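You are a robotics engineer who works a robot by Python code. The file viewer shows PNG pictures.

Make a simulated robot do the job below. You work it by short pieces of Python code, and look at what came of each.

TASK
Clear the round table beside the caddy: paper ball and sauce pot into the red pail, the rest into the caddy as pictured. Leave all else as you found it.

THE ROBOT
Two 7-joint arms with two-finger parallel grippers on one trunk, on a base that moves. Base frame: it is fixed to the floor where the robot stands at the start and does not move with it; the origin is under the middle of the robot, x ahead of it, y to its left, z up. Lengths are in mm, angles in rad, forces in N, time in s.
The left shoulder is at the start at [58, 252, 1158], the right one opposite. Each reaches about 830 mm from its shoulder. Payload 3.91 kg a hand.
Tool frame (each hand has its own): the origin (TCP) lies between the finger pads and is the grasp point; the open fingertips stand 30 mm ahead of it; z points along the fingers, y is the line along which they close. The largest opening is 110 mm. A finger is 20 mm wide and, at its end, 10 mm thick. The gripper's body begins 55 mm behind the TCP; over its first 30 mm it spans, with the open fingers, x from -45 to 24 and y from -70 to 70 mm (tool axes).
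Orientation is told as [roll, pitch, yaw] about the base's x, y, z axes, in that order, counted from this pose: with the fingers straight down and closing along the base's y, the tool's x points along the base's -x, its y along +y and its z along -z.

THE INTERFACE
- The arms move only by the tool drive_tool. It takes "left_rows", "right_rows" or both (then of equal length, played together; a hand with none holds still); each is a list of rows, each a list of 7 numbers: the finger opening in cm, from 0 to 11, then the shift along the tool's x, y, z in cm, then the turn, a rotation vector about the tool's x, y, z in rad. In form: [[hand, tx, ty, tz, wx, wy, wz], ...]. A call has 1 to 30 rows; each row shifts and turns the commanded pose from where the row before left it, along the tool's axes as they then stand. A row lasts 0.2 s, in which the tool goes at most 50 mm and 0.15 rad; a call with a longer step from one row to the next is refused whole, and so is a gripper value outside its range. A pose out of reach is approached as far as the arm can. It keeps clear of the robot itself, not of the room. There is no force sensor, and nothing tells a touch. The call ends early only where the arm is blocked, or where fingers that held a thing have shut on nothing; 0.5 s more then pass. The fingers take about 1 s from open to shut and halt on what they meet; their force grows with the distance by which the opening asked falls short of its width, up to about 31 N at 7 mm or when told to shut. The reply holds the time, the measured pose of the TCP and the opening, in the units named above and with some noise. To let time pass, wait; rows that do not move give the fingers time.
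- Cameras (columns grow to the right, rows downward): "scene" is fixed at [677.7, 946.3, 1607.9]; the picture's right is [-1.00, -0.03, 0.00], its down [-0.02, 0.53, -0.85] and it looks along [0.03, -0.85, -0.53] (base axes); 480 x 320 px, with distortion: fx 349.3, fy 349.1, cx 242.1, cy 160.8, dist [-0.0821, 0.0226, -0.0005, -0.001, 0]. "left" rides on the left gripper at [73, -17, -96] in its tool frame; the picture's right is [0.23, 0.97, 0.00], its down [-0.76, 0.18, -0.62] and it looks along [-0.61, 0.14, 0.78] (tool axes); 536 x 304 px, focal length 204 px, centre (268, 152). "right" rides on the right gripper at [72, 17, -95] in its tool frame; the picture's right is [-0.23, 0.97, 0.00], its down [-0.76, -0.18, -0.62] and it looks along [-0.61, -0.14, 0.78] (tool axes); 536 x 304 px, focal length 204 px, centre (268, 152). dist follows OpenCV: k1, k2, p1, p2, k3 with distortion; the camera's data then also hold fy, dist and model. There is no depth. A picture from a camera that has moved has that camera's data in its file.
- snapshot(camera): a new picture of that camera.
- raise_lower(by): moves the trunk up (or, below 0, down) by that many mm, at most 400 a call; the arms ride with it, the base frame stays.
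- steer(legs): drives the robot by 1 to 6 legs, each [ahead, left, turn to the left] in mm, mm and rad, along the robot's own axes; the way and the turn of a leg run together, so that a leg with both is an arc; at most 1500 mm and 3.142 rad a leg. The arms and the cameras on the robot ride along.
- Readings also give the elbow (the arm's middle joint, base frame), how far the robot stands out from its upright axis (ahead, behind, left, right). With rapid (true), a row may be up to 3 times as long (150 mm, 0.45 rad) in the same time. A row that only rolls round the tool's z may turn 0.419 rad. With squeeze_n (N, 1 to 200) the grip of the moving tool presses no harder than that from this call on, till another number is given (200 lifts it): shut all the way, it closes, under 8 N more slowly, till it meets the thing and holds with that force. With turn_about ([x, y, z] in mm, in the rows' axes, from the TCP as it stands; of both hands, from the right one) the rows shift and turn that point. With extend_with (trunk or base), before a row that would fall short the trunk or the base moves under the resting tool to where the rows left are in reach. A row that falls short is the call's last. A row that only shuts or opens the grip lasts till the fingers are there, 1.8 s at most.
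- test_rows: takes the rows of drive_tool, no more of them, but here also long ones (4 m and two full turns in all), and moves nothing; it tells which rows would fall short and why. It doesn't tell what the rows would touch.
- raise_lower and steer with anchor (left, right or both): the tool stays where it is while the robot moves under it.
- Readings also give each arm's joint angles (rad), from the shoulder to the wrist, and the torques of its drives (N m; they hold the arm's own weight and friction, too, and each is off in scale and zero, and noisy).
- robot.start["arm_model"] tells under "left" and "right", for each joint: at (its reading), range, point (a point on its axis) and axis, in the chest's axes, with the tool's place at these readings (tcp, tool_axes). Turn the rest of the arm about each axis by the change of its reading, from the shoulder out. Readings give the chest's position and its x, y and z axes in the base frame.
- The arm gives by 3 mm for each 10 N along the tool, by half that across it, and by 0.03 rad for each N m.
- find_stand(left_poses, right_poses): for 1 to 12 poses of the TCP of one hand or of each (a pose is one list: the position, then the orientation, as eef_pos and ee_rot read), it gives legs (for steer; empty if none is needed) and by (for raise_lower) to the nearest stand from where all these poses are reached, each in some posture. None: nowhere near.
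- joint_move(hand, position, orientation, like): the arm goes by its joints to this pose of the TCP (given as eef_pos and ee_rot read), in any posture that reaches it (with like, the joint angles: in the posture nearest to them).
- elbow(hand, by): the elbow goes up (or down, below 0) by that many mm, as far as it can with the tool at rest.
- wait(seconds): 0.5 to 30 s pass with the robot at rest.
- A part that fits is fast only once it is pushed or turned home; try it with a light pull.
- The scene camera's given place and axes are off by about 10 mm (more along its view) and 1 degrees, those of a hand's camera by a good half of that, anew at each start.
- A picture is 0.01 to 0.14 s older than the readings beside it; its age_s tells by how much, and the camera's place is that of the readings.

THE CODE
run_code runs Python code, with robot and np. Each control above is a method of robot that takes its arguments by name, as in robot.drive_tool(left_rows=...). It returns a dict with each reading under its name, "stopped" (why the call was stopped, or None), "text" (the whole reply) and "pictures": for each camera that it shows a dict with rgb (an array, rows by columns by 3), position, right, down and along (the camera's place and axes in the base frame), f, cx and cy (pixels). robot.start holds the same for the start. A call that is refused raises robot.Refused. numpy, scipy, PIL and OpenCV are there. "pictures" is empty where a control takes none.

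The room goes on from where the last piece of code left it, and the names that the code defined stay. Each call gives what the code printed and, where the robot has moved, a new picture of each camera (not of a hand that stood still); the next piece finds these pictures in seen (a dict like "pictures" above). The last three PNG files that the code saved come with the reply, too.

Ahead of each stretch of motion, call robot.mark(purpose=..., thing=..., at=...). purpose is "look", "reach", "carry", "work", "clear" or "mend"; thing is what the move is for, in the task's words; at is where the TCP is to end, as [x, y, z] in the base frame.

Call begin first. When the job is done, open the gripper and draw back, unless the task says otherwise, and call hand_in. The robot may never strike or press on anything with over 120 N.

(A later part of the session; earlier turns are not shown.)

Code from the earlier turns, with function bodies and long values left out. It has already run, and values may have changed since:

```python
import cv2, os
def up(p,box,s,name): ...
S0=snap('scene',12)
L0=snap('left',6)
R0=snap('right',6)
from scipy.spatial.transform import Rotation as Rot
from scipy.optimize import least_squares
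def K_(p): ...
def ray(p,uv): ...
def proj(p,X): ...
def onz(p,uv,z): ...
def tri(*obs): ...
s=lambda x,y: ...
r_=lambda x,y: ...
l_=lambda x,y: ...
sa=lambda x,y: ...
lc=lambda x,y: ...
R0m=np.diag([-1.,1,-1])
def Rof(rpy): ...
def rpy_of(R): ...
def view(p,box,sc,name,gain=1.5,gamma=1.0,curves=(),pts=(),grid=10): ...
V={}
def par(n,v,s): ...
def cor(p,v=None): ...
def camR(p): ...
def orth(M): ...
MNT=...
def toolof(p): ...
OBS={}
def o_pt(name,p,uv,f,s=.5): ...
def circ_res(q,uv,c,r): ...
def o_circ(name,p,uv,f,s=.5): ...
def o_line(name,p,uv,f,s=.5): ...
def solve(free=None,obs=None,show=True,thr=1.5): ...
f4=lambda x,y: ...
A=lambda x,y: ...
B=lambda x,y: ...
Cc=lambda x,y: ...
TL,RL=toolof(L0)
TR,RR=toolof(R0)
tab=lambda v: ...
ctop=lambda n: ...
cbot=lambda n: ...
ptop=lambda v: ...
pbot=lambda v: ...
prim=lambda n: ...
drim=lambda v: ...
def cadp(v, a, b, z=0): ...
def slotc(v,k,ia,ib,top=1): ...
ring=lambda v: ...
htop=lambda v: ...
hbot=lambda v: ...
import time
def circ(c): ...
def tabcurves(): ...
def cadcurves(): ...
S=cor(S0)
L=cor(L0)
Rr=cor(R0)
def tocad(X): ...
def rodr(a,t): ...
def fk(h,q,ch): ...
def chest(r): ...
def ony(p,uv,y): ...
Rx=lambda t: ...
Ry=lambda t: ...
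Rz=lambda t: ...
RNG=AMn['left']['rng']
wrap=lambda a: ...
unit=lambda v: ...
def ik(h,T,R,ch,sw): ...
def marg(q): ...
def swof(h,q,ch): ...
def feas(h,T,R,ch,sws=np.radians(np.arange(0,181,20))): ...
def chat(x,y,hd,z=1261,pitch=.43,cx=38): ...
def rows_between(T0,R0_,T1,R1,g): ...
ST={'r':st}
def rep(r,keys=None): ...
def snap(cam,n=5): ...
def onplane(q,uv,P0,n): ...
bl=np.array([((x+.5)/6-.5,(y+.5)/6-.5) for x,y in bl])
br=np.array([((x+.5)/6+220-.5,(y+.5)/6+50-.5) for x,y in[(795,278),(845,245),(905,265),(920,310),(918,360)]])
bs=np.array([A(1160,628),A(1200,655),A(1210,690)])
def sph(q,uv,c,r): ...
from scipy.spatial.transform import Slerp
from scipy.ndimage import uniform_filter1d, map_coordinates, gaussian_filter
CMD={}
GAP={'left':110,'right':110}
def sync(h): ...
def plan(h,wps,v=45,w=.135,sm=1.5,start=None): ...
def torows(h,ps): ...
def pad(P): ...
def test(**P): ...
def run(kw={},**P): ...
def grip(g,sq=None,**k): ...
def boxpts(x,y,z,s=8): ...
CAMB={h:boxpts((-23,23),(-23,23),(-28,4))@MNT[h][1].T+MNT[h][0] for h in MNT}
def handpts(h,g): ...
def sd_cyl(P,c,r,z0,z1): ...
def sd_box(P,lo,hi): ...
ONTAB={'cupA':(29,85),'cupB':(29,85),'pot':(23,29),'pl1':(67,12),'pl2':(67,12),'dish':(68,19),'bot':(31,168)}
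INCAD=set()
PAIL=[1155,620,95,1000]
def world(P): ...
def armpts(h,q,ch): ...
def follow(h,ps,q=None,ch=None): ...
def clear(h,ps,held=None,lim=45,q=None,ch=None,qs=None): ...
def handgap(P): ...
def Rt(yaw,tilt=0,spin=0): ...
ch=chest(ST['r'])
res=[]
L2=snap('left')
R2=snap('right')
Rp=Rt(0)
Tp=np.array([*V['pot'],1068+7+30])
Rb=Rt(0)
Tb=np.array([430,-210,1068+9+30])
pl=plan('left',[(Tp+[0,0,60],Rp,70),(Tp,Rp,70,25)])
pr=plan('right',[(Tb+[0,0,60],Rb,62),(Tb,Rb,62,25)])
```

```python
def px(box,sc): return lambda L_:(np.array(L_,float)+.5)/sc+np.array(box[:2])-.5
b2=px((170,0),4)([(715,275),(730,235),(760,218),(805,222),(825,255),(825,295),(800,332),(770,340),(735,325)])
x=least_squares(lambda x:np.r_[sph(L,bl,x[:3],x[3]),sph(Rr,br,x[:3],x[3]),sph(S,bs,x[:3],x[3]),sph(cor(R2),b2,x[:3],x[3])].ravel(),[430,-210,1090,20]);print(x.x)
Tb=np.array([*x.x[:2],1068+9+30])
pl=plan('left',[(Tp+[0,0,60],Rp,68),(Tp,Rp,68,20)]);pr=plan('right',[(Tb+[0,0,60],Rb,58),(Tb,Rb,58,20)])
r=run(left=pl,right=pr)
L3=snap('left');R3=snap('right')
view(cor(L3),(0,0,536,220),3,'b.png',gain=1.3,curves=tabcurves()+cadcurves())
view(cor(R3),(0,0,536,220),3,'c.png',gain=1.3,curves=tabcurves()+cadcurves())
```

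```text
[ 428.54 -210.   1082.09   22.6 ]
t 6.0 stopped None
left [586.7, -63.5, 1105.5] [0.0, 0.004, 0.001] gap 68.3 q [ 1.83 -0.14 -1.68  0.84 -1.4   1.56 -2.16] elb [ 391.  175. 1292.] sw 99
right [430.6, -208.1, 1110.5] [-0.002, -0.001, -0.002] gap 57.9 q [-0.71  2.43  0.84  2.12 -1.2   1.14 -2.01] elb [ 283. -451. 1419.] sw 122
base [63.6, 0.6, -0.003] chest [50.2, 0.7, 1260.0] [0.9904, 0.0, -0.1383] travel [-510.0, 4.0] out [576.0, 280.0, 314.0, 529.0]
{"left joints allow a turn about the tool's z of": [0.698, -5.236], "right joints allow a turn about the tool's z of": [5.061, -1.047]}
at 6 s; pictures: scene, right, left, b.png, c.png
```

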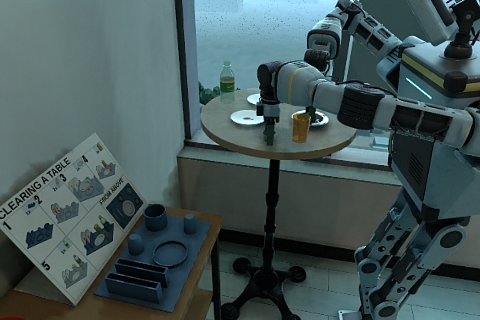

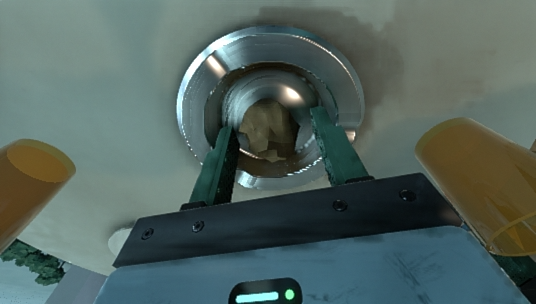

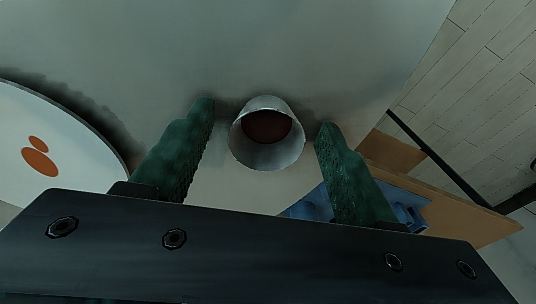

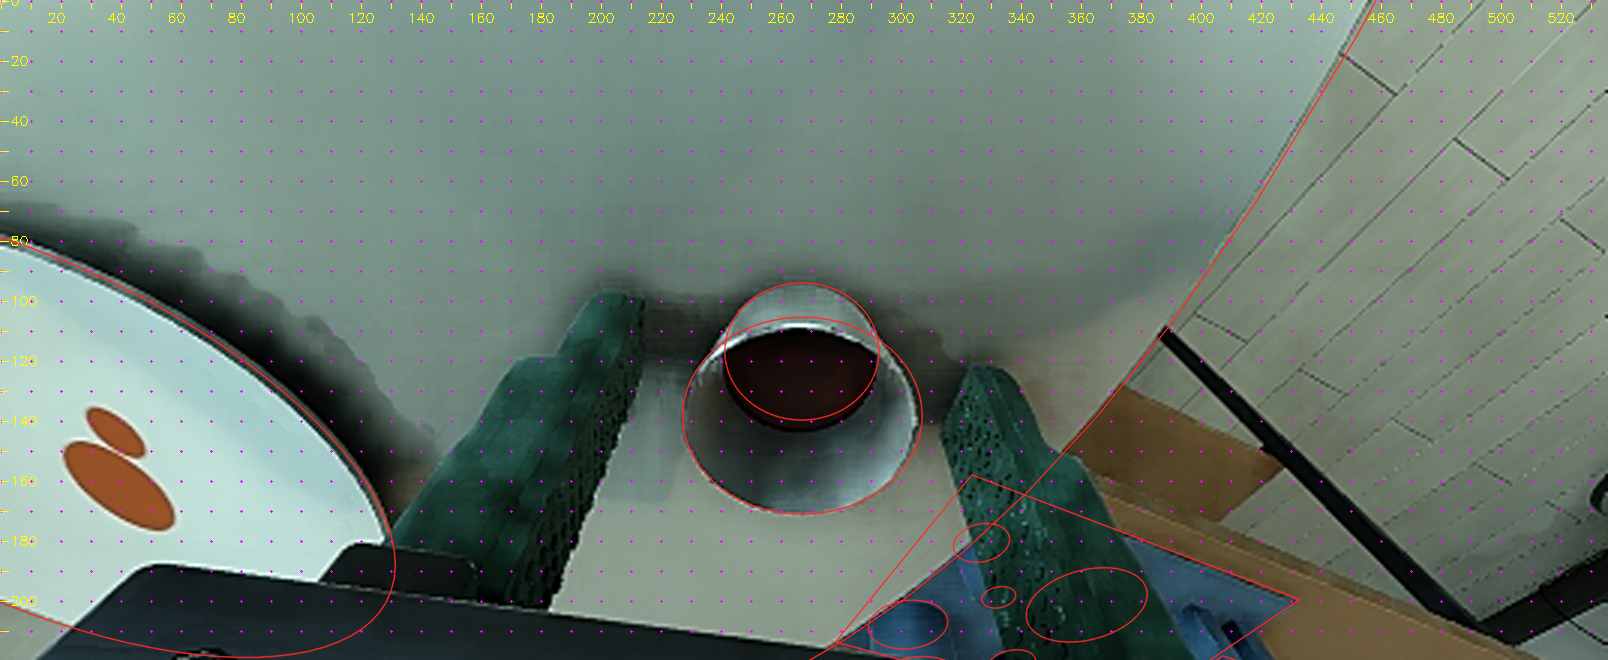

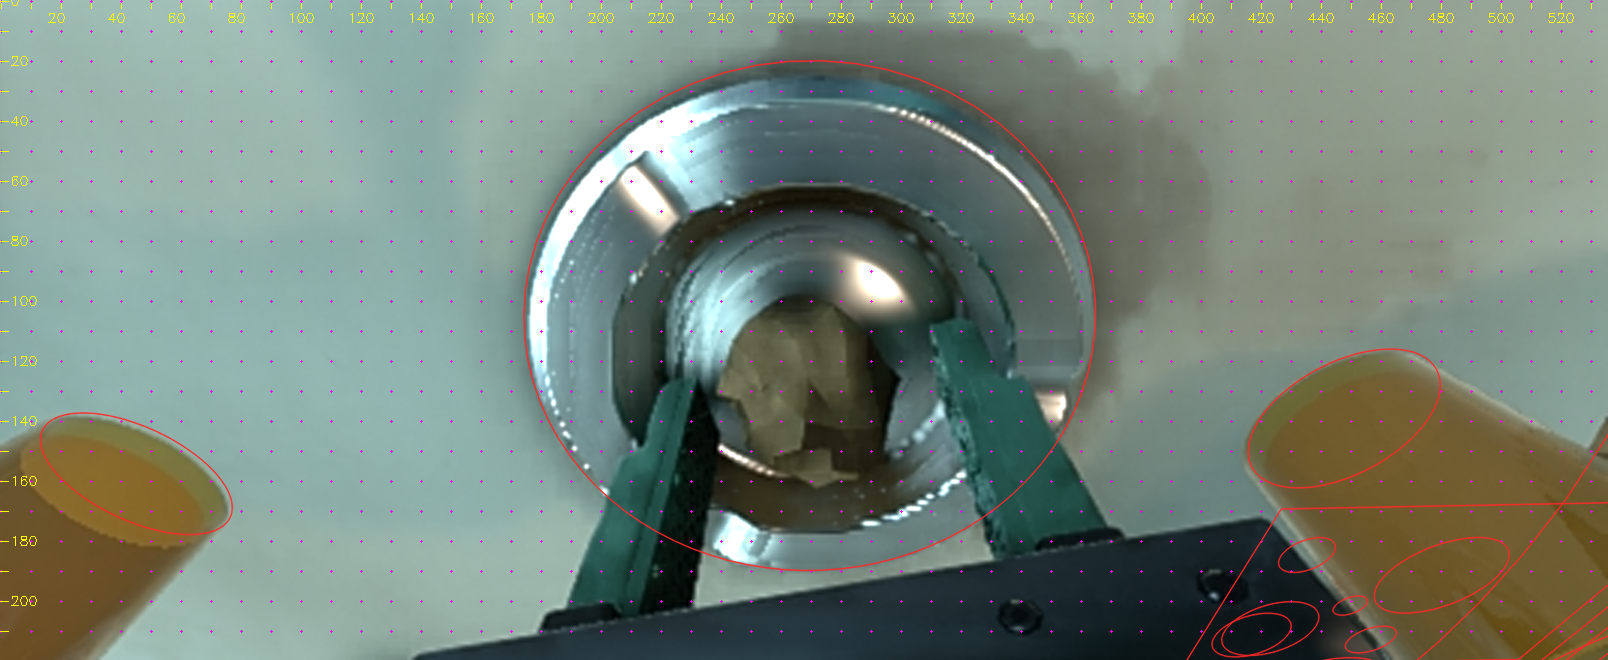

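```python
def cor(p,v=None):
    v=V if v is None else v
    if 'R0' not in p: p['R0']=camR(p)
    d=v[p['cam']]+(v[p['n']] if 'n' in p else 0); R=p['R0']; q=dict(p); q['position']=p['position']+R@d[:3]
    R=R@Rot.from_rotvec(d[3:]).as_matrix(); q['right'],q['down'],q['along']=R.T; q['Rc']=R; return q
def noisy(p,n,s=1.): p['n']='n_'+n;par('n_'+n,[0]*6,[s,s,s,.0015,.0015,.0015])
# fingertip and bolt features use noise-free copies; the room features get per-picture noise
L0c=dict(L0);R0c=dict(R0)
for h,p,T,R,c,cb in(('L',L0c,TL,RL,[(614,90),(620,203),(1316,232),(1265,322)],[(148,629),(598,676),(1472,768),(1765,793)]),('R',R0c,TR,RR,[(703,253),(743,324),(1288,120),(1290,218)],[(490,655),(693,623),(1259,540),(1530,500)])):
    for i,(sg,u) in enumerate(zip([(1,-1,1),(-1,-1,1),(1,1,1),(-1,1,1)],c)): o_pt(f'tip{h}{i}',p,f4(*u),lambda v,T=T,R=R,sg=sg:T+R@(v['fing']*sg),.7)
    for i,(sg,j,u) in enumerate(zip([-1,-1,1,1],[2,1,1,2],cb)): o_pt(f'bolt{h}{i}',p,f4(*u),lambda v,T=T,R=R,sg=sg,j=j:T+R@[v['bolt'][0],sg*v['bolt'][j],v['bolt'][3]],1.2)
del OBS['feL0'],OBS['feL1']
for p,n in((L0,'L0'),(R0,'R0'),(L2,'L2'),(R2,'R2'),(L3,'L3'),(R3,'R3')): noisy(p,n)
def selfmask(p,g):
    h=p['cam'];m=np.zeros(p['rgb'].shape[:2],np.uint8)
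    if h=='scene': return m
    T,R=toolof(p);q=cor({k:v for k,v in p.items() if k!='n'})
    for sg in(-1,1):
        for bx in(((-11,11),(g/2-.5,g/2+10),(0,30.5)),((-12,12),(g/2-.5,g/2+14),(-42,3)),((-13,13),(g/2-.5,g/2+18),(-60,-39))):
            u=proj(q,T+(boxpts(*bx,100)*[1,sg,1])@R.T);cv2.fillConvexPoly(m,cv2.convexHull(np.round(u).astype(np.int32)),1)
    cv2.fillPoly(m,[np.int32([(0,225),(46,187),(470,239),(520,304),(0,304)] if h=='left' else[(90,304),(136,216),(423,172),(463,220),(536,304)])],1)
    return cv2.dilate(m,np.ones((5,5),np.uint8))
def edges(p,X,k=3,g=None,pol=0,minG=4,w=(1/3,1/3,1/3),mask=None):
    q=cor(p);X=np.array(X);ok=(X-q['position'])@q['along']>30;u=proj(q,X);t=np.gradient(u,axis=0);n=np.c_[t[:,1],-t[:,0]];n/=np.linalg.norm(n,axis=1,keepdims=True)+1e-9
    c=u[ok].mean(0)
    if np.mean(np.sum((u[ok]-c)*n[ok],1))<0:n=-n
    I=gaussian_filter(p['f32']@np.array(w),.7);m=selfmask(p,p.get('g',110) if g is None else g);s=np.arange(-k,k+.01,.1);H,W=I.shape;out=[]
    if mask is not None: m=m|mask
    for ui,ni,o in zip(u,n,ok):
        if not o or not(k<ui[0]<W-1-k and k<ui[1]<H-1-k):continue
        P=ui+s[:,None]*ni
        if m[np.round(P[:,1]).astype(int),np.round(P[:,0]).astype(int)].any():continue
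        ti=np.array([-ni[1],ni[0]]);f=lambda P:sum(map_coordinates(I,(P+j*ti).T[::-1],order=1) for j in(-1,0,1))/3
        G=f(P+.6*ni)-f(P-.6*ni);G=np.abs(G) if pol==0 else G*pol;j=G.argmax()
        if G[j]>minG and 0<j<len(s)-1: out.append(P[j])
    return np.array(out).reshape(-1,2)
def auto_circ(name,p,f,k=3,s=.5,sel=None,**kw):
    X=circ(f(V));X=X if sel is None else X[sel];e=edges(p,X,k,**kw)
    if len(e)>=4:o_circ(name,p,e,f,s)
    return e
L3['g']=68;R3['g']=58
for nm,p in(('L2',L2),('R2',R2),('L3',L3),('L',L0),('R',R0)):
    for n in('pl1','pl2'): print(nm,n,len(auto_circ(n+nm,p,prim(n),4,pol=-1,minG=8)),end='; ')
    if nm in('L2','R2','L3'): auto_circ('tab'+nm,p,tab,3,s=.8)
for nm,p in(('L2',L2),('R2',R2)):
    for n in('cupA','cupB'): auto_circ(n+'t'+nm,p,ctop(n),3,s=.7,pol=-1,w=(1,0,-1),minG=8)
auto_circ('pottL2',L2,ptop,2,s=.7)
q3=px((0,0),3)
o_circ('pottL3',L3,q3([(684,420),(712,355),(800,321),(885,352),(919,420),(885,487),(800,514),(715,487)]),ptop);o_circ('potbL3',L3,q3([(745,305),(800,285),(855,301)]),pbot)
o_circ('cupBbR3',R3,q3([(45,428),(85,416),(160,438),(215,478),(228,510)]),cbot('cupB'));o_circ('cupAbR3',R3,q3([(1246,450),(1270,403),(1330,364),(1385,352),(1415,358)]),cbot('cupA'))
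o_circ('dishR3',R3,q3([(527,320),(560,200),(660,110),(810,73),(960,110),(1065,210),(1092,320),(1070,420),(900,560),(800,571),(565,450)]),drim,.7)
o_circ('dishR2',R2,px((170,0),4)([(602,305),(625,205),(700,125),(820,86),(915,120),(951,210),(920,315),(850,385),(640,400)]),drim,.7)
par('din',[46,17],10);din=lambda v:[*v['dish'],v['tab'][2]+v['din'][1],v['din'][0]]
o_circ('dinR3',R3,q3([(611,350),(637,268),(700,213),(810,185),(920,212),(990,275),(1013,350),(900,519),(810,533),(730,512)]),din)
o_circ('dinR2',R2,px((170,0),4)([(651,280),(680,200),(740,155),(810,143),(870,168),(900,240),(875,320),(820,365),(740,391),(675,360)]),din)
o_circ('dinL',L0,px((0,0),6)([(298,20),(350,140),(470,285),(600,375),(740,412),(850,370),(905,240),(890,110),(855,20)]),din,1)
o_circ('dinS',S0,[A(1150,626),A(1283,688),A(1240,645),A(1060,634)],din)
t=time.time();solve(show=['scene','left','right','tab','cupA','cupB','pot','pl1','pl2','dish','cup','potd','pld','dishd','din','cad','n_L3','n_R3','n_L2','n_R2']);print(time.time()-t)
print(toolof(L3)[0],toolof(R3)[0])
r=grip(dict(left=0,right=0),sq=7)
```

```text
L2 pl1 21; L2 pl2 21; R2 pl1 23; R2 pl2 73; L3 pl1 15; L3 pl2 0; L pl1 22; L pl2 32; R pl1 17; R pl2 48; scene [3.479, 1.4245, -11.2786, 0.0041, 0.026, 0.0052] +- [3.681, 2.824, 5.211, 0.003, 0.003, 0.002]
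left [-0.0518, -1.4469, 13.5734, 0.0027, -0.0002, 0.0096] +- [0.312, 0.557, 0.913, 0.002, 0.002, 0.002]
right [-4.3692, -1.759, -12.9321, -0.0014, 0.0023, 0.0083] +- [0.335, 0.602, 1.024, 0.002, 0.002, 0.002]
tab [534.9, -286.9, 1068.1, 298.8] +- [1.1, 0.8, 1.2, 0.9]
cupA [485.4, -66.6] +- [0.7, 0.6]
cupB [420.4, -421.5] +- [1.0, 0.9]
pot [586.2, -64.4] +- [1.0, 0.7]
pl1 [652.8, -223.3] +- [1.1, 0.7]
pl2 [590.3, -402.8] +- [1.2, 0.9]
dish [428.0, -210.2] +- [0.7, 0.5]
cup [28.9, 24.0, 84.7] +- [0.1, 0.2, 0.5]
potd [21.8, 16.9, 28.1] +- [0.2, 0.5, 0.7]
pld [65.1, 10.7] +- [0.2, 0.7]
dishd [67.1, 16.5] +- [0.3, 0.6]
cad [770.116, 101.494, 852.753, -0.213] +- [2.136, 1.978, 2.358, 0.004]
n_L2 [-0.4, -0.1, -0.5, -0.0, 0.0, -0.0] +- [0.6, 0.6, 0.7, 0.0, 0.0, 0.0]
n_R2 [1.0, 1.0, -0.1, -0.0, 0.0, -0.0] +- [0.8, 0.8, 0.7, 0.0, 0.0, 0.0]
n_L3 [-0.3, 0.3, -0.0, 0.0, -0.0, -0.0] +- [0.6, 0.6, 0.7, 0.0, 0.0, 0.0]
n_R3 [0.2, -0.7, -0.2, 0.0, 0.0, 0.0] +- [0.6, 0.6, 0.6, 0.0, 0.0, 0.0]
din [48.6, 17.0] +- [0.2, 0.6]
{'dishL': 1.6, 'dinR3': 1.8, 'dinR2': 2.2}
7.8815624713897705
[ 586.27  -63.33 1104.29] [ 430.81 -208.6  1108.45]
t 8.6 stopped None
left [587.7, -64.6, 1106.4] [0.0, 0.004, 0.001] gap 42.8 q [ 1.83 -0.14 -1.68  0.84 -1.4   1.56 -2.16] elb [ 390.  174. 1291.] sw 99
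right [430.4, -208.2, 1110.3] [-0.002, -0.001, -0.002] gap 37.5 q [-0.71  2.43  0.83  2.12 -1.2   1.14 -2.01] elb [ 283. -451. 1419.] sw 122
base [63.6, 0.6, -0.003] chest [50.4, 0.8, 1259.9] [0.9903, 0.0, -0.1386] travel [-510.0, 4.0] out [577.0, 280.0, 314.0, 530.0]
{"left joints allow a turn about the tool's z of": [0.698, -5.236], "right joints allow a turn about the tool's z of": [5.061, -1.047]}
at 9 s; pictures: scene, right, left
```

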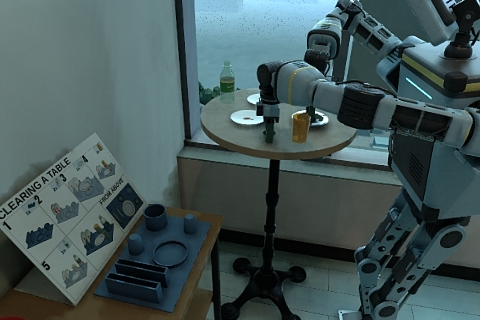

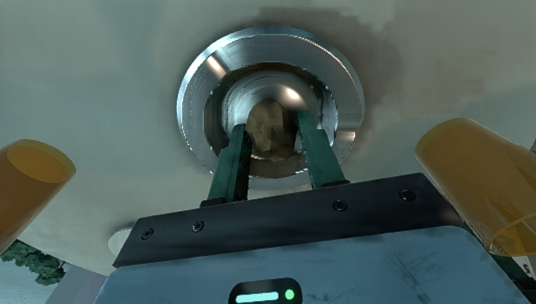

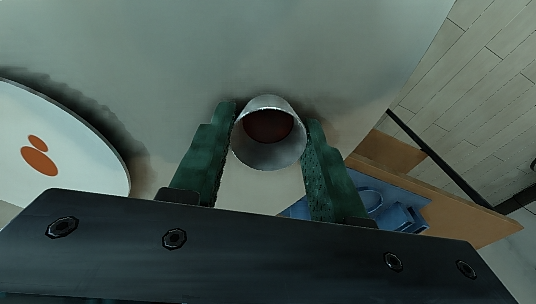

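```python
ONTAB.pop('pot')
robot.mark(purpose='carry',thing='paper ball and sauce pot',at=[1140,610,1000])
hb=boxpts((-22,22),(-22,22),(-5,40))
pl=plan('left',[(CMD['left'][0]+[0,0,45],None,None,25),([560,70,1215],Rt(0))]);pr=plan('right',[(CMD['right'][0]+[0,0,55],None,None,25),([500,-195,1230],Rt(0))])
ok=test(left=pl,right=pr);clear('left',pl,hb);clear('right',pr,hb);handgap(dict(left=pl,right=pr))
if ok: r=run(left=pl,right=pr)
R4=snap('right');L4=snap('left');R4['g']=38;L4['g']=43
view(cor(L4),(136,0,536,240),4,'b.png',gain=1.6,curves=tabcurves()+cadcurves())
view(cor(R4),(100,0,500,240),4,'c.png',gain=1.3,curves=tabcurves()+cadcurves())
```

```text
rows 7 every row is in reach
left clear: fing-table 15@0, body-cupA 38@0, held-table 5@0 | qend [ 2.02  0.29 -1.59  1.32 -1.3   1.71 -2.1 ] minmarg 0.26 sw 97 err 0
right clear: fing-table 17@0, fing-dish -2@0, held-table 7@0, held-dish -7@0 | qend [-0.67  2.54  1.01  1.72 -0.98  1.44 -2.24] minmarg 0.03 sw 119 err 0
hands apart [ 47.  47.  58.  86. 111. 142. 155.]
t 10.6 stopped None
left [560.7, 69.8, 1215.0] [0.0, 0.002, 0.0] gap 42.8 q [ 2.01  0.28 -1.58  1.3  -1.31  1.71 -2.1 ] elb [ 382.  316. 1351.] sw 97
right [500.6, -197.2, 1232.5] [-0.002, -0.002, -0.002] gap 35.2 q [-0.7   2.52  1.07  1.72 -1.01  1.47 -2.22] elb [ 291. -425. 1434.] sw 116
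base [63.6, 0.6, -0.003] chest [50.5, 0.5, 1259.6] [0.9899, 0.0, -0.1419] travel [-510.0, 4.0] out [549.0, 280.0, 382.0, 503.0]
{"left joints allow a turn about the tool's z of": [0.873, -5.411], "right joints allow a turn about the tool's z of": [5.236, -0.873]}
at 11 s; pictures: scene, right, left, b.png, c.png
```

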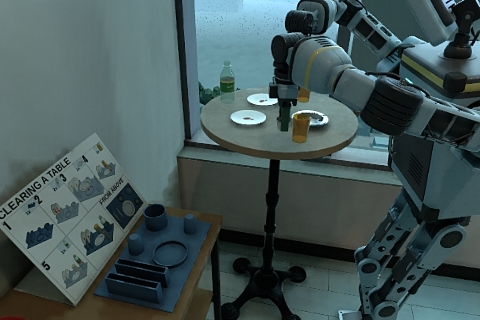

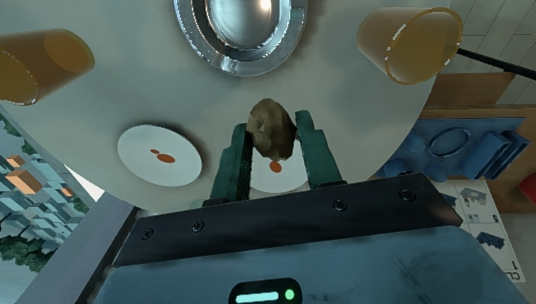

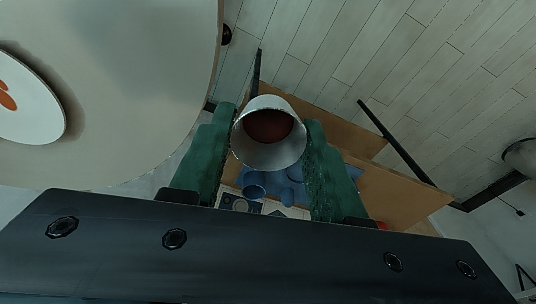

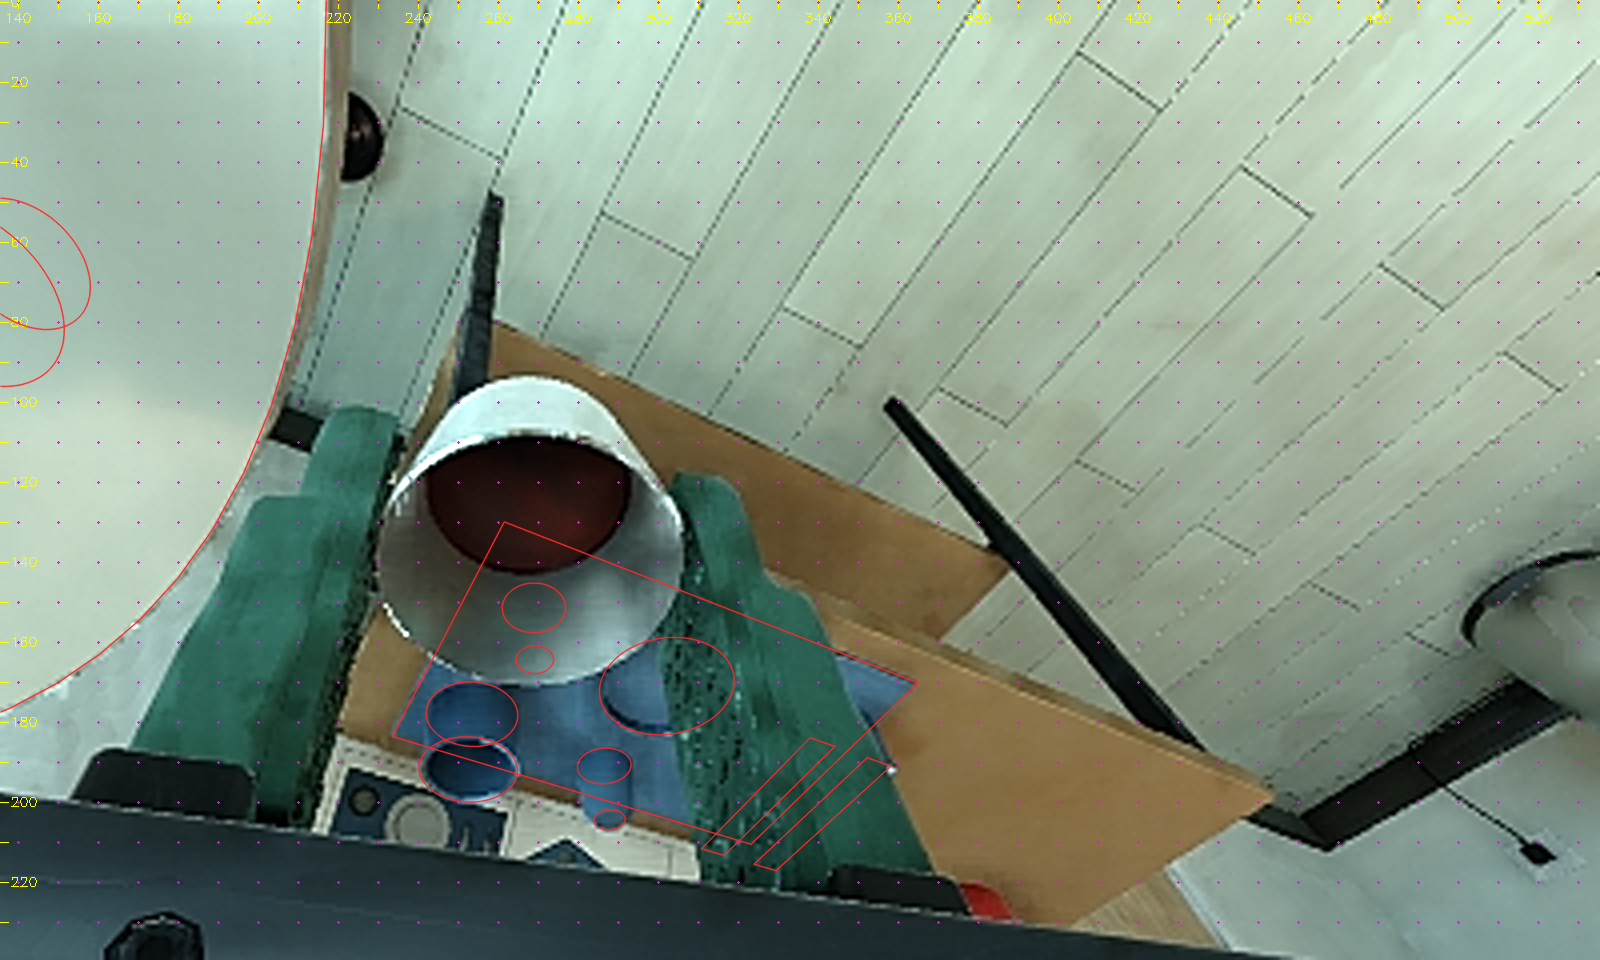

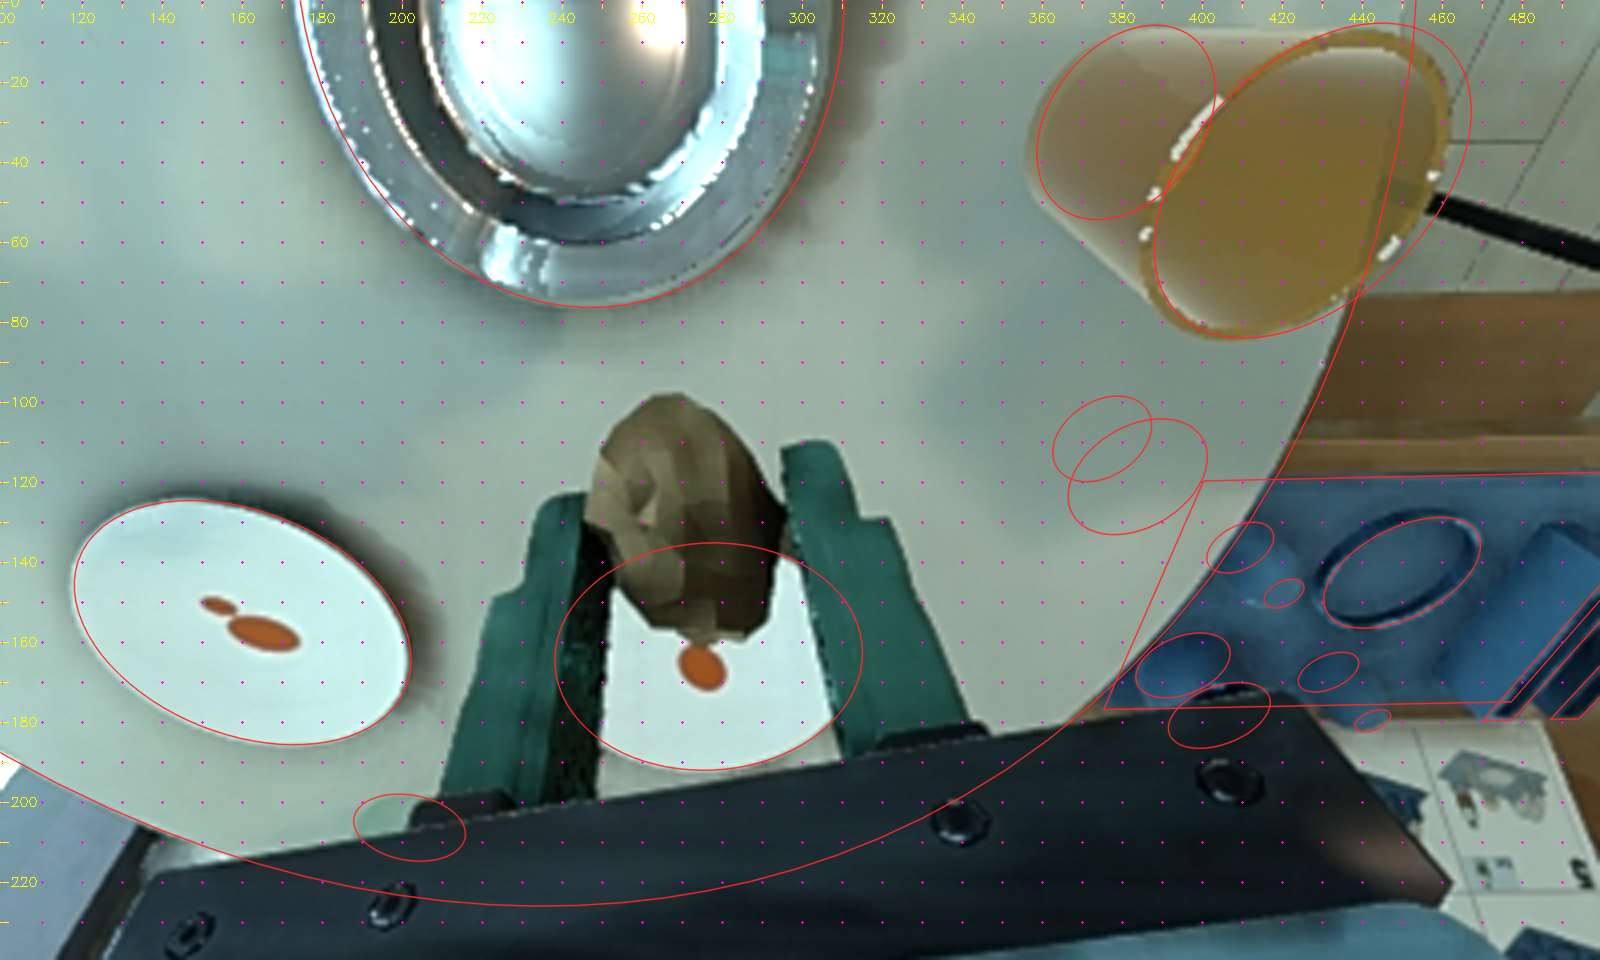

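```python
q=cor(L4);f=px((136,0),4)
print('bin',tocad(onz(q,f((1465,625)),0)),'leg',tocad(onz(q,f((890,402)),0)),'corner',tocad(onz(q,f((1272,797)),849)),'pail',tocad(onz(q,f((970,883)),849)))
def leg_to(p0,p1):
    d=Rz(-p0[2])@[p1[0]-p0[0],p1[1]-p0[1],0];t=wrap(p1[2]-p0[2])
    if abs(t)>1e-4: d=Rz(-t/2)@d*(t/2)/np.sin(t/2)
    return [float(d[0]),float(d[1]),float(t)]
def goto(*ps,**k):
    p=[ST['r']['robot x, y, heading']]+list(ps);legs=[leg_to(a,b) for a,b in zip(p,p[1:])];print(np.array(legs))
    r=rep(robot.steer(legs=legs,**k));sync('left');sync('right');return r
bn=onz(q,f((1465,625)),0);tg=cadp(V,590,-275);print(bn,tg)
if np.linalg.norm(bn[:2]-tg[:2])>800:
    r=goto([170,290,0],[tg[0],tg[1],-.213])
    R5=snap('right');L5=snap('left');R5['g']=36;L5['g']=43
    view(cor(L5),(0,0,536,240),3,'b.png',gain=1.6,curves=cadcurves())
    view(cor(R5),(0,0,536,240),3,'c.png',gain=1.3,curves=cadcurves())
```

```text
bin [2117.   -107.52 -852.75] leg [ 699.96    5.11 -852.75] corner [716.98 -19.42  -3.75] pail [571.   187.55  -3.75]
[1111.84 2193.49    0.  ] [625.84 736.24 852.75]
[[105.97 289.56   0.  ]
 [406.59 493.1   -0.21]]
t 18.3 stopped None
left [1123.8, 702.5, 1215.7] [0.0, 0.003, -0.203] gap 42.8 q [ 2.01  0.28 -1.58  1.3  -1.31  1.72 -2.1 ] elb [1002.  979. 1354.] sw 97
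right [1011.7, 455.2, 1230.8] [-0.001, -0.001, -0.206] gap 35.2 q [-0.7   2.52  1.07  1.72 -1.01  1.47 -2.22] elb [ 760.  277. 1435.] sw 116
base [623.4, 736.3, -0.208] chest [609.1, 739.3, 1259.1] [0.9694, -0.2005, -0.1416] travel [-510.0, 5.0] out [549.0, 280.0, 381.0, 503.0]
at 18 s; pictures: scene, right, left, b.png, c.png
```

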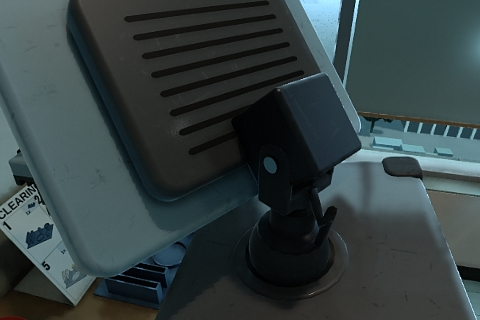

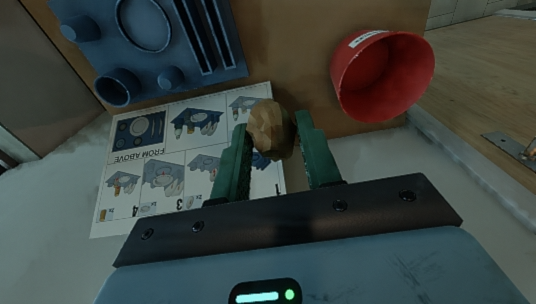

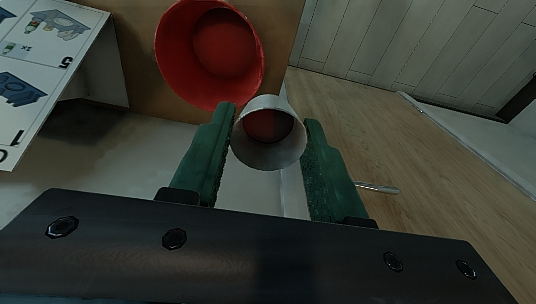

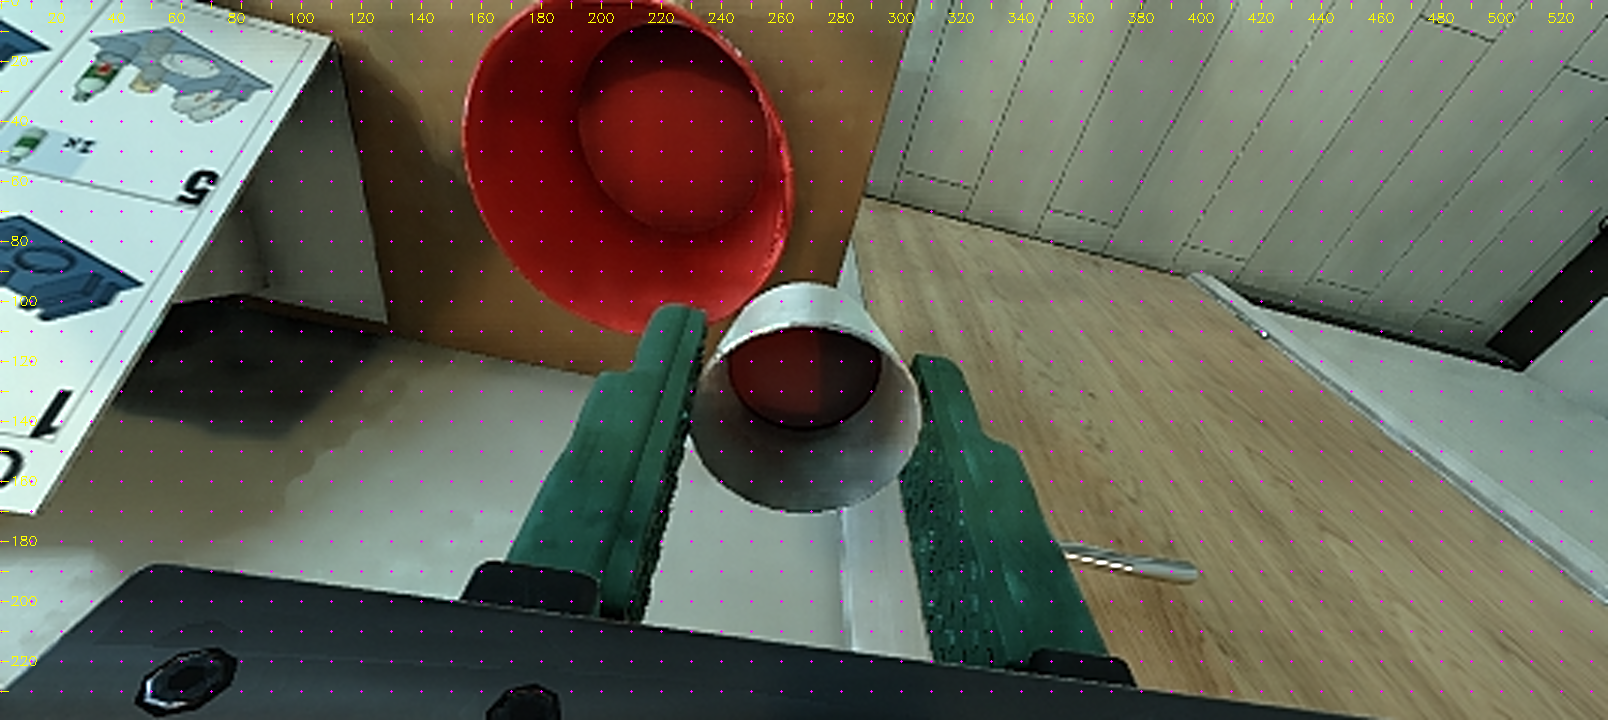

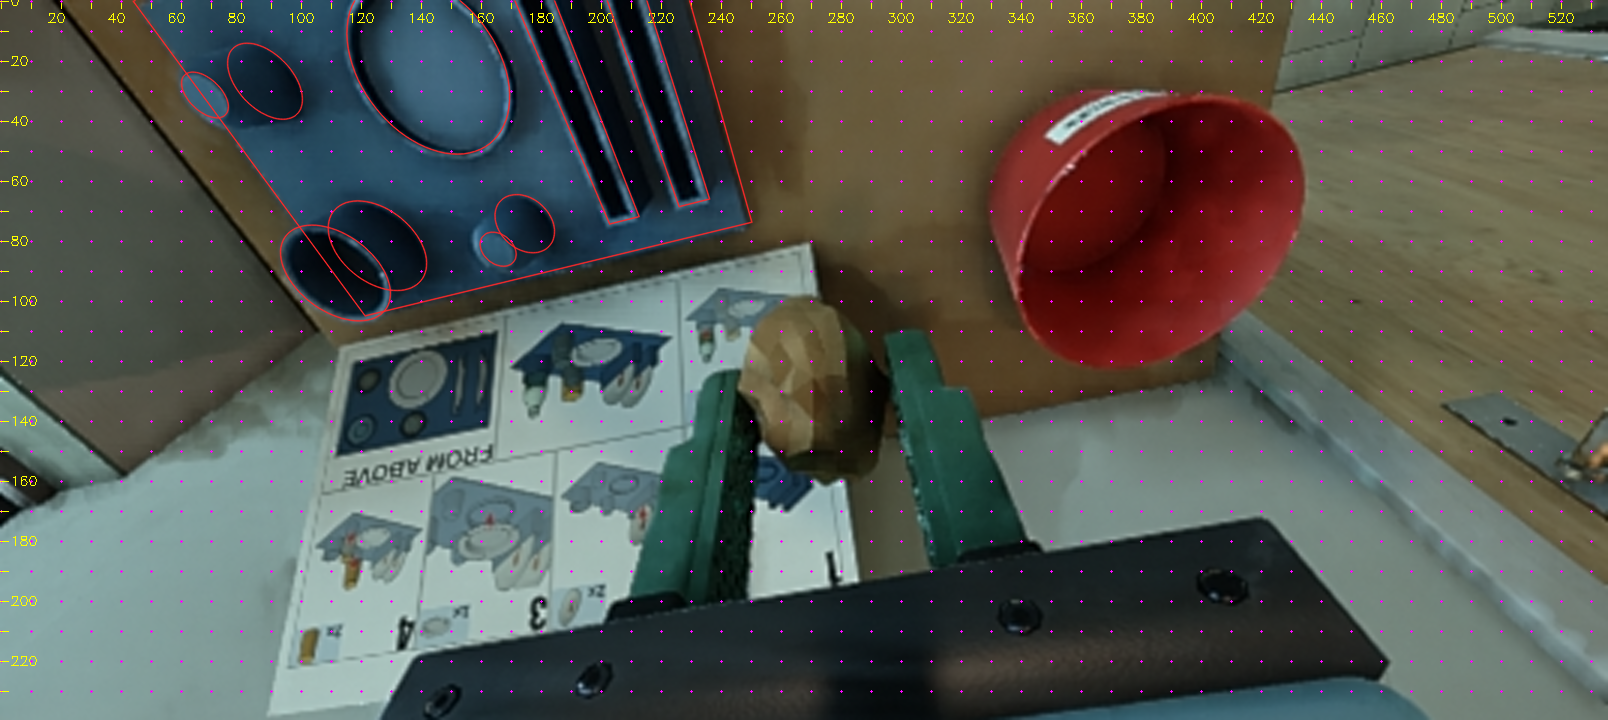

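```python
noisy(L5,'L5');noisy(R5,'R5');noisy(R4,'R4');noisy(L4,'L4')
par('pail',[1150,630,960,80,60],50)
patop=lambda v:v['pail'][:4];pabot=lambda v:[*v['pail'][:2],v['cad'][2],v['pail'][4]]
o_circ('pailL',L5,q3([(520,3),(475,65),(462,135),(485,230),(550,303),(630,333),(770,270),(794,190),(775,105),(720,25)]),patop)
o_circ('pailR',R5,q3([(1015,280),(1035,205),(1090,135),(1200,95),(1275,120),(1305,190),(1280,262),(1210,335),(1110,368),(1040,340)]),patop)
o_circ('pailLb',L5,q3([(580,120),(600,55),(660,22),(730,55),(768,140),(745,212),(690,232),(615,195)]),pabot,1)
o_circ('pailRb',R5,q3([(1166,160),(1140,225),(1070,268)]),pabot,1)
solve(free=['pail','n_L5','n_R5'],obs=['pail'])
view(cor(R5),(30,0,290,245),6,'a.png',gain=1.7,grid=0)
```

```text
pail [1139.7, 618.7, 977.5, 79.9, 60.7] +- [1.2, 0.9, 1.8, 0.5, 0.7]
n_L5 [0.1, -0.3, 0.7, 0.0, -0.0, -0.0] +- [0.9, 0.9, 1.0, 0.0, 0.0, 0.0]
n_R5 [-0.2, 0.3, -0.5, -0.0, -0.0, 0.0] +- [0.9, 0.9, 1.0, 0.0, 0.0, 0.0]
{'pailL': 1.7}
at 18 s; pictures: a.png
```

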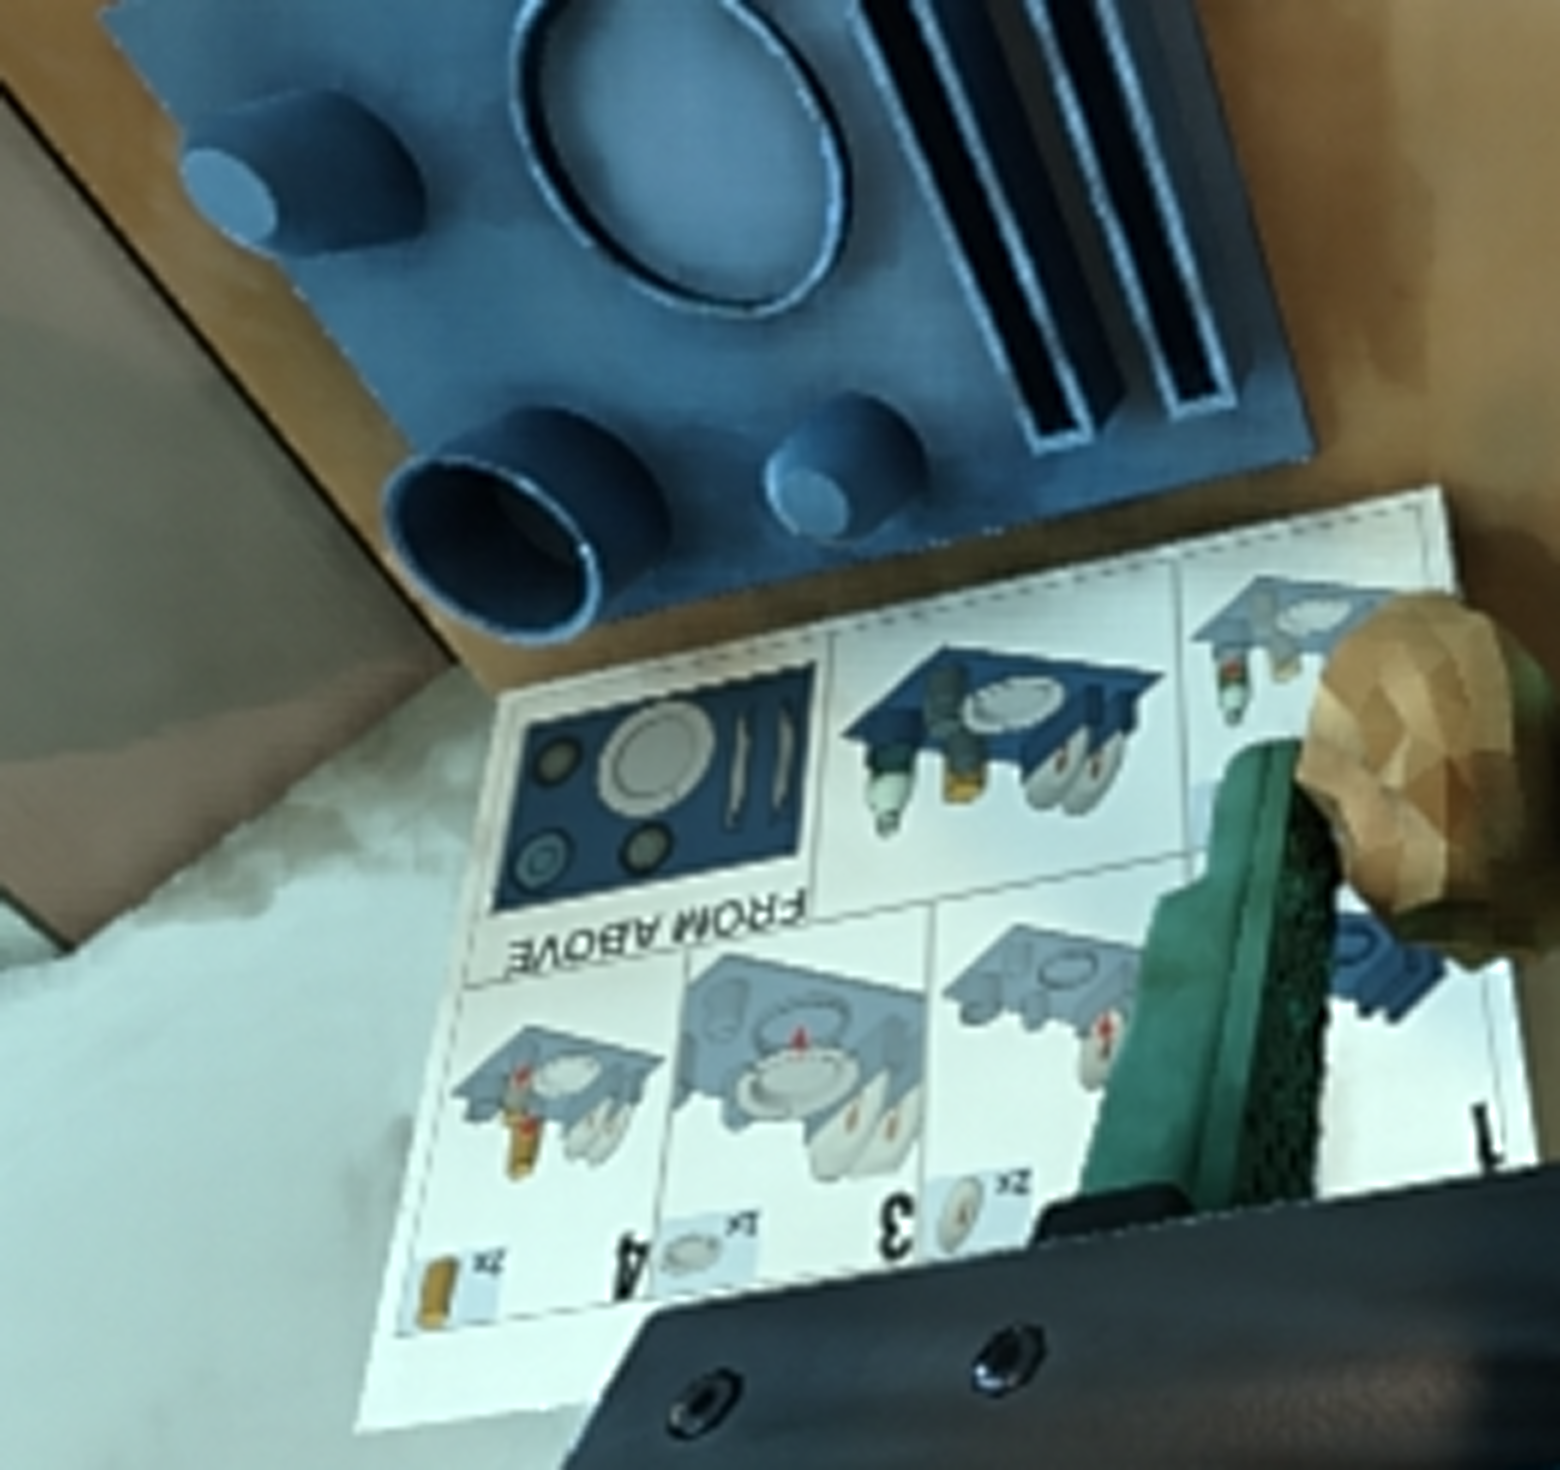

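```python
PAIL[:]=[1139.7,618.7,82,979]
def pailclear(h,ps):
    o=[]
    for T,R,g in ps:
        P=np.concatenate(handpts(h,g))@R.T+T;rr=np.linalg.norm(P[:,:2]-PAIL[:2],axis=1);a=np.array([60,851.]);b=np.array([79,978.]);X=np.c_[rr,P[:,2]]
        t=np.clip((X-a)@(b-a)/((b-a)@(b-a)),0,1);o.append(np.linalg.norm(X-a-t[:,None]*(b-a),axis=1).min())
    return np.round(o)
Rb=Rt(.9);Tb=np.array([1139.7,618.7,916])+20*Rb[:,0]
pr=plan('right',[(Tb+[0,0,135],Rb),(Tb,Rb,None,30)]);pl=plan('left',[([1135,800,1200],None)])
ok=test(left=pl,right=pr);clear('left',pl,hb);clear('right',pr,hb);handgap(dict(left=pl,right=pr));print(pailclear('right',[(a,b,50) for a,b,_ in pr]))
```

```text
rows 15 right hand would fall short: row 4, 5, 6, 7, 8, 9, 10, 14 (row 4: joint 1, 2 at its end (1 is at the shoulder); short by 30.0 mm and 0.122 rad; another posture of the arm reaches the last pose; with extend_with the robot looks for a place from which the rows are in reach)
left clear:  | qend [ 2.    0.55 -1.6   1.5  -1.33  1.71 -2.17] minmarg 0.29 sw 94 err 0
right clear: held-pail -65@13, fing-pail -65@14, body-pail -21@14, fing-trolley 33@14, held-trolley 23@14 | qend [-1.15  2.57  1.03  1.41 -1.38  1.01 -3.  ] minmarg 0.00 sw 115 err 244
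hands apart [159. 172. 185. 176. 155. 134. 115.  96.  80.  74.  86. 104. 118. 125. 128.]
[232. 208. 182. 158. 135. 114.  94.  73.  58.  43.  32.  28.  24.   9.   7.]
at 18 s; pictures: scene
```

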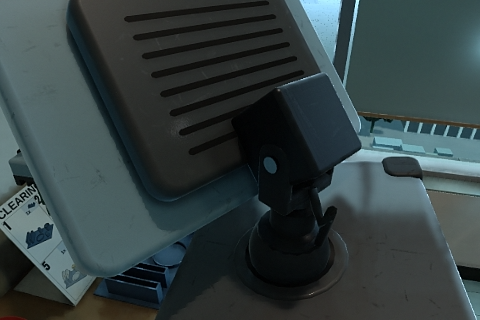

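```python
def jpath(h,q1,n=25,q0=None,ch=None):
    ch=chest(ST['r']) if ch is None else ch;q0=np.array(ST['r'][h+'_joint angles']) if q0 is None else q0
    qs=q0+np.linspace(0,1,n)[:,None]*(q1-q0);ps=[(*fk(h,q,ch)[:2],GAP[h]) for q in qs];X=np.array([p[0] for p in ps]);d=X[-1]-X[0]
    t=np.clip((X-X[0])@d/(d@d),0,1);dev=np.linalg.norm(X-X[0]-t[:,None]*d,axis=1).max()
    return qs,ps,dev,min(X[0,2],X[-1,2])-X[:,2].min()
ch=chest(ST['r'])
for yaw in(-.2,.3):
  Rb=Rt(yaw);Tb=np.array([1139.7,618.7,916])+10*Rb[:,0]-10*Rb[:,1]
  for sw in np.radians([40,60,80,100,120]):
    for q in ik('right',Tb+[0,0,150],Rb,ch,sw):
        _,ps,dev,sink=jpath('right',q);print(yaw,round(np.degrees(sw)),q,round(marg(q),2),round(dev),round(sink))
```

```text
-0.2 60 [ 1.44  0.08 -1.1   1.19  1.13 -1.87  0.97] 0.14 506 84
-0.2 60 [ 1.44  0.08 -1.1   1.19 -2.01  1.87 -2.17] 0.14 428 114
-0.2 80 [ 1.62  0.14 -1.41  1.19  1.43 -1.67  1.03] 0.34 474 63
-0.2 80 [ 1.62  0.14 -1.41  1.19 -1.71  1.67 -2.11] 0.34 406 96
-0.2 100 [ 1.81  0.14 -1.73  1.19  1.71 -1.47  1.03] 0.54 443 48
-0.2 100 [ 1.81  0.14 -1.73  1.19 -1.43  1.47 -2.11] 0.54 387 82
-0.2 120 [ 1.99  0.08 -2.05  1.19  2.01 -1.28  0.97] 0.48 410 41
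-0.2 120 [ 1.99  0.08 -2.05  1.19 -1.13  1.28 -2.17] 0.48 369 71
0.3 60 [ 1.44  0.08 -1.09  1.16  1.13 -1.86  0.45] 0.15 512 86
0.3 60 [ 1.44  0.08 -1.09  1.16 -2.01  1.86 -2.69] 0.15 431 115
0.3 80 [ 1.62  0.14 -1.41  1.16  1.43 -1.67  0.51] 0.34 479 66
0.3 80 [ 1.62  0.14 -1.41  1.16 -1.71  1.67 -2.63] 0.34 409 98
0.3 100 [ 1.81  0.14 -1.73  1.16  1.71 -1.47  0.51] 0.54 449 52
0.3 100 [ 1.81  0.14 -1.73  1.16 -1.43  1.47 -2.63] 0.37 390 85
0.3 120 [ 1.98  0.08 -2.05  1.16  2.01 -1.28  0.45] 0.48 416 47
0.3 120 [ 1.98  0.08 -2.05  1.16 -1.13  1.28 -2.69] 0.31 372 76
at 18 s; pictures: none, as the robot has not moved
```

```python
def rob(x,y,z):
    b=ST['r']['robot x, y, heading'];return np.array([b[0],b[1],0])+Rz(b[2])@[x,y,z]
Rb=Rt(0.);Tb=np.array([1139.7,618.7,916])+10*Rb[:,0]-8*Rb[:,1]
qg=[q for q in ik('right',Tb+[0,0,170],Rb,ch,np.radians(90)) if q[5]>0][0]
q0=np.array(ST['r']['right_joint angles'])
def cost(q):
    a=jpath('right',q,9,q0);b=jpath('right',qg,9,q);X=np.array([p[0] for p in a[1]+b[1]]);Z=np.array([p[1][:,2] for p in a[1]+b[1]])
    return np.linalg.norm(np.diff(X,axis=0),axis=1).sum()+500*np.mean(1+Z[:,2])+2*(max(0,a[3]-20)+max(0,b[3]-20))+50*(q[6]+2.2)**2+2000*max(0,q[3]-2.1)**2
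from scipy.optimize import minimize
o=minimize(cost,(q0+qg)/2,method='Powell',options=dict(maxfev=1200));qm=o.x
a=jpath('right',qm,12,q0);b=jpath('right',qg,12,qm);print(qm,qg,a[2:],b[2:]);print(np.array([p[0] for p in a[1]+b[1]]).round())
clear('right',a[1]+b[1],hb,qs=np.r_[a[0],b[0]],lim=120);handgap(dict(left=[pl[-1]],right=a[1]+b[1]))
print(pailclear('right',[(Tb,Rb,50)]))
```

```text
[ 0.23  1.78 -0.09  2.17 -0.26  0.46 -2.2 ] [ 1.74  0.14 -1.56  1.18 -1.55  1.6  -2.31] (np.float64(5.873265941229361), np.float64(0.0)) (np.float64(85.53562110054162), np.float64(27.27318201024832))
[[1010.  456. 1232.]
 [1002.  437. 1233.]
 [ 993.  421. 1234.]
 [ 984.  407. 1235.]
 [ 976.  396. 1236.]
 [ 969.  387. 1237.]
 [ 964.  380. 1238.]
 [ 960.  376. 1238.]
 [ 957.  373. 1238.]
 [ 956.  373. 1238.]
 [ 956.  374. 1237.]
 [ 957.  377. 1236.]
 [ 957.  377. 1236.]
 [ 964.  352. 1220.]
 [ 975.  343. 1194.]
 [ 993.  353. 1165.]
 [1014.  379. 1136.]
 [1036.  418. 1110.]
 [1055.  464. 1089.]
 [1071.  512. 1074.]
 [1084.  553. 1063.]
 [1097.  585. 1059.]
 [1112.  603. 1065.]
 [1130.  611. 1086.]]
right clear: fing-pail 48@21, held-pail 31@21, body-poster 113@20, body-pail 95@21 | qend [ 1.74  0.14 -1.56  1.18 -1.55  1.6  -2.31] minmarg 0.05 sw 90 err 0
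hands apart [252. 279. 302. 324. 344. 362. 368. 371. 373. 373. 372. 370. 370. 392. 399. 390. 368. 337. 305. 273. 226. 187. 136.  74.]
[6.]
at 18 s; pictures: none, as the robot has not moved
```

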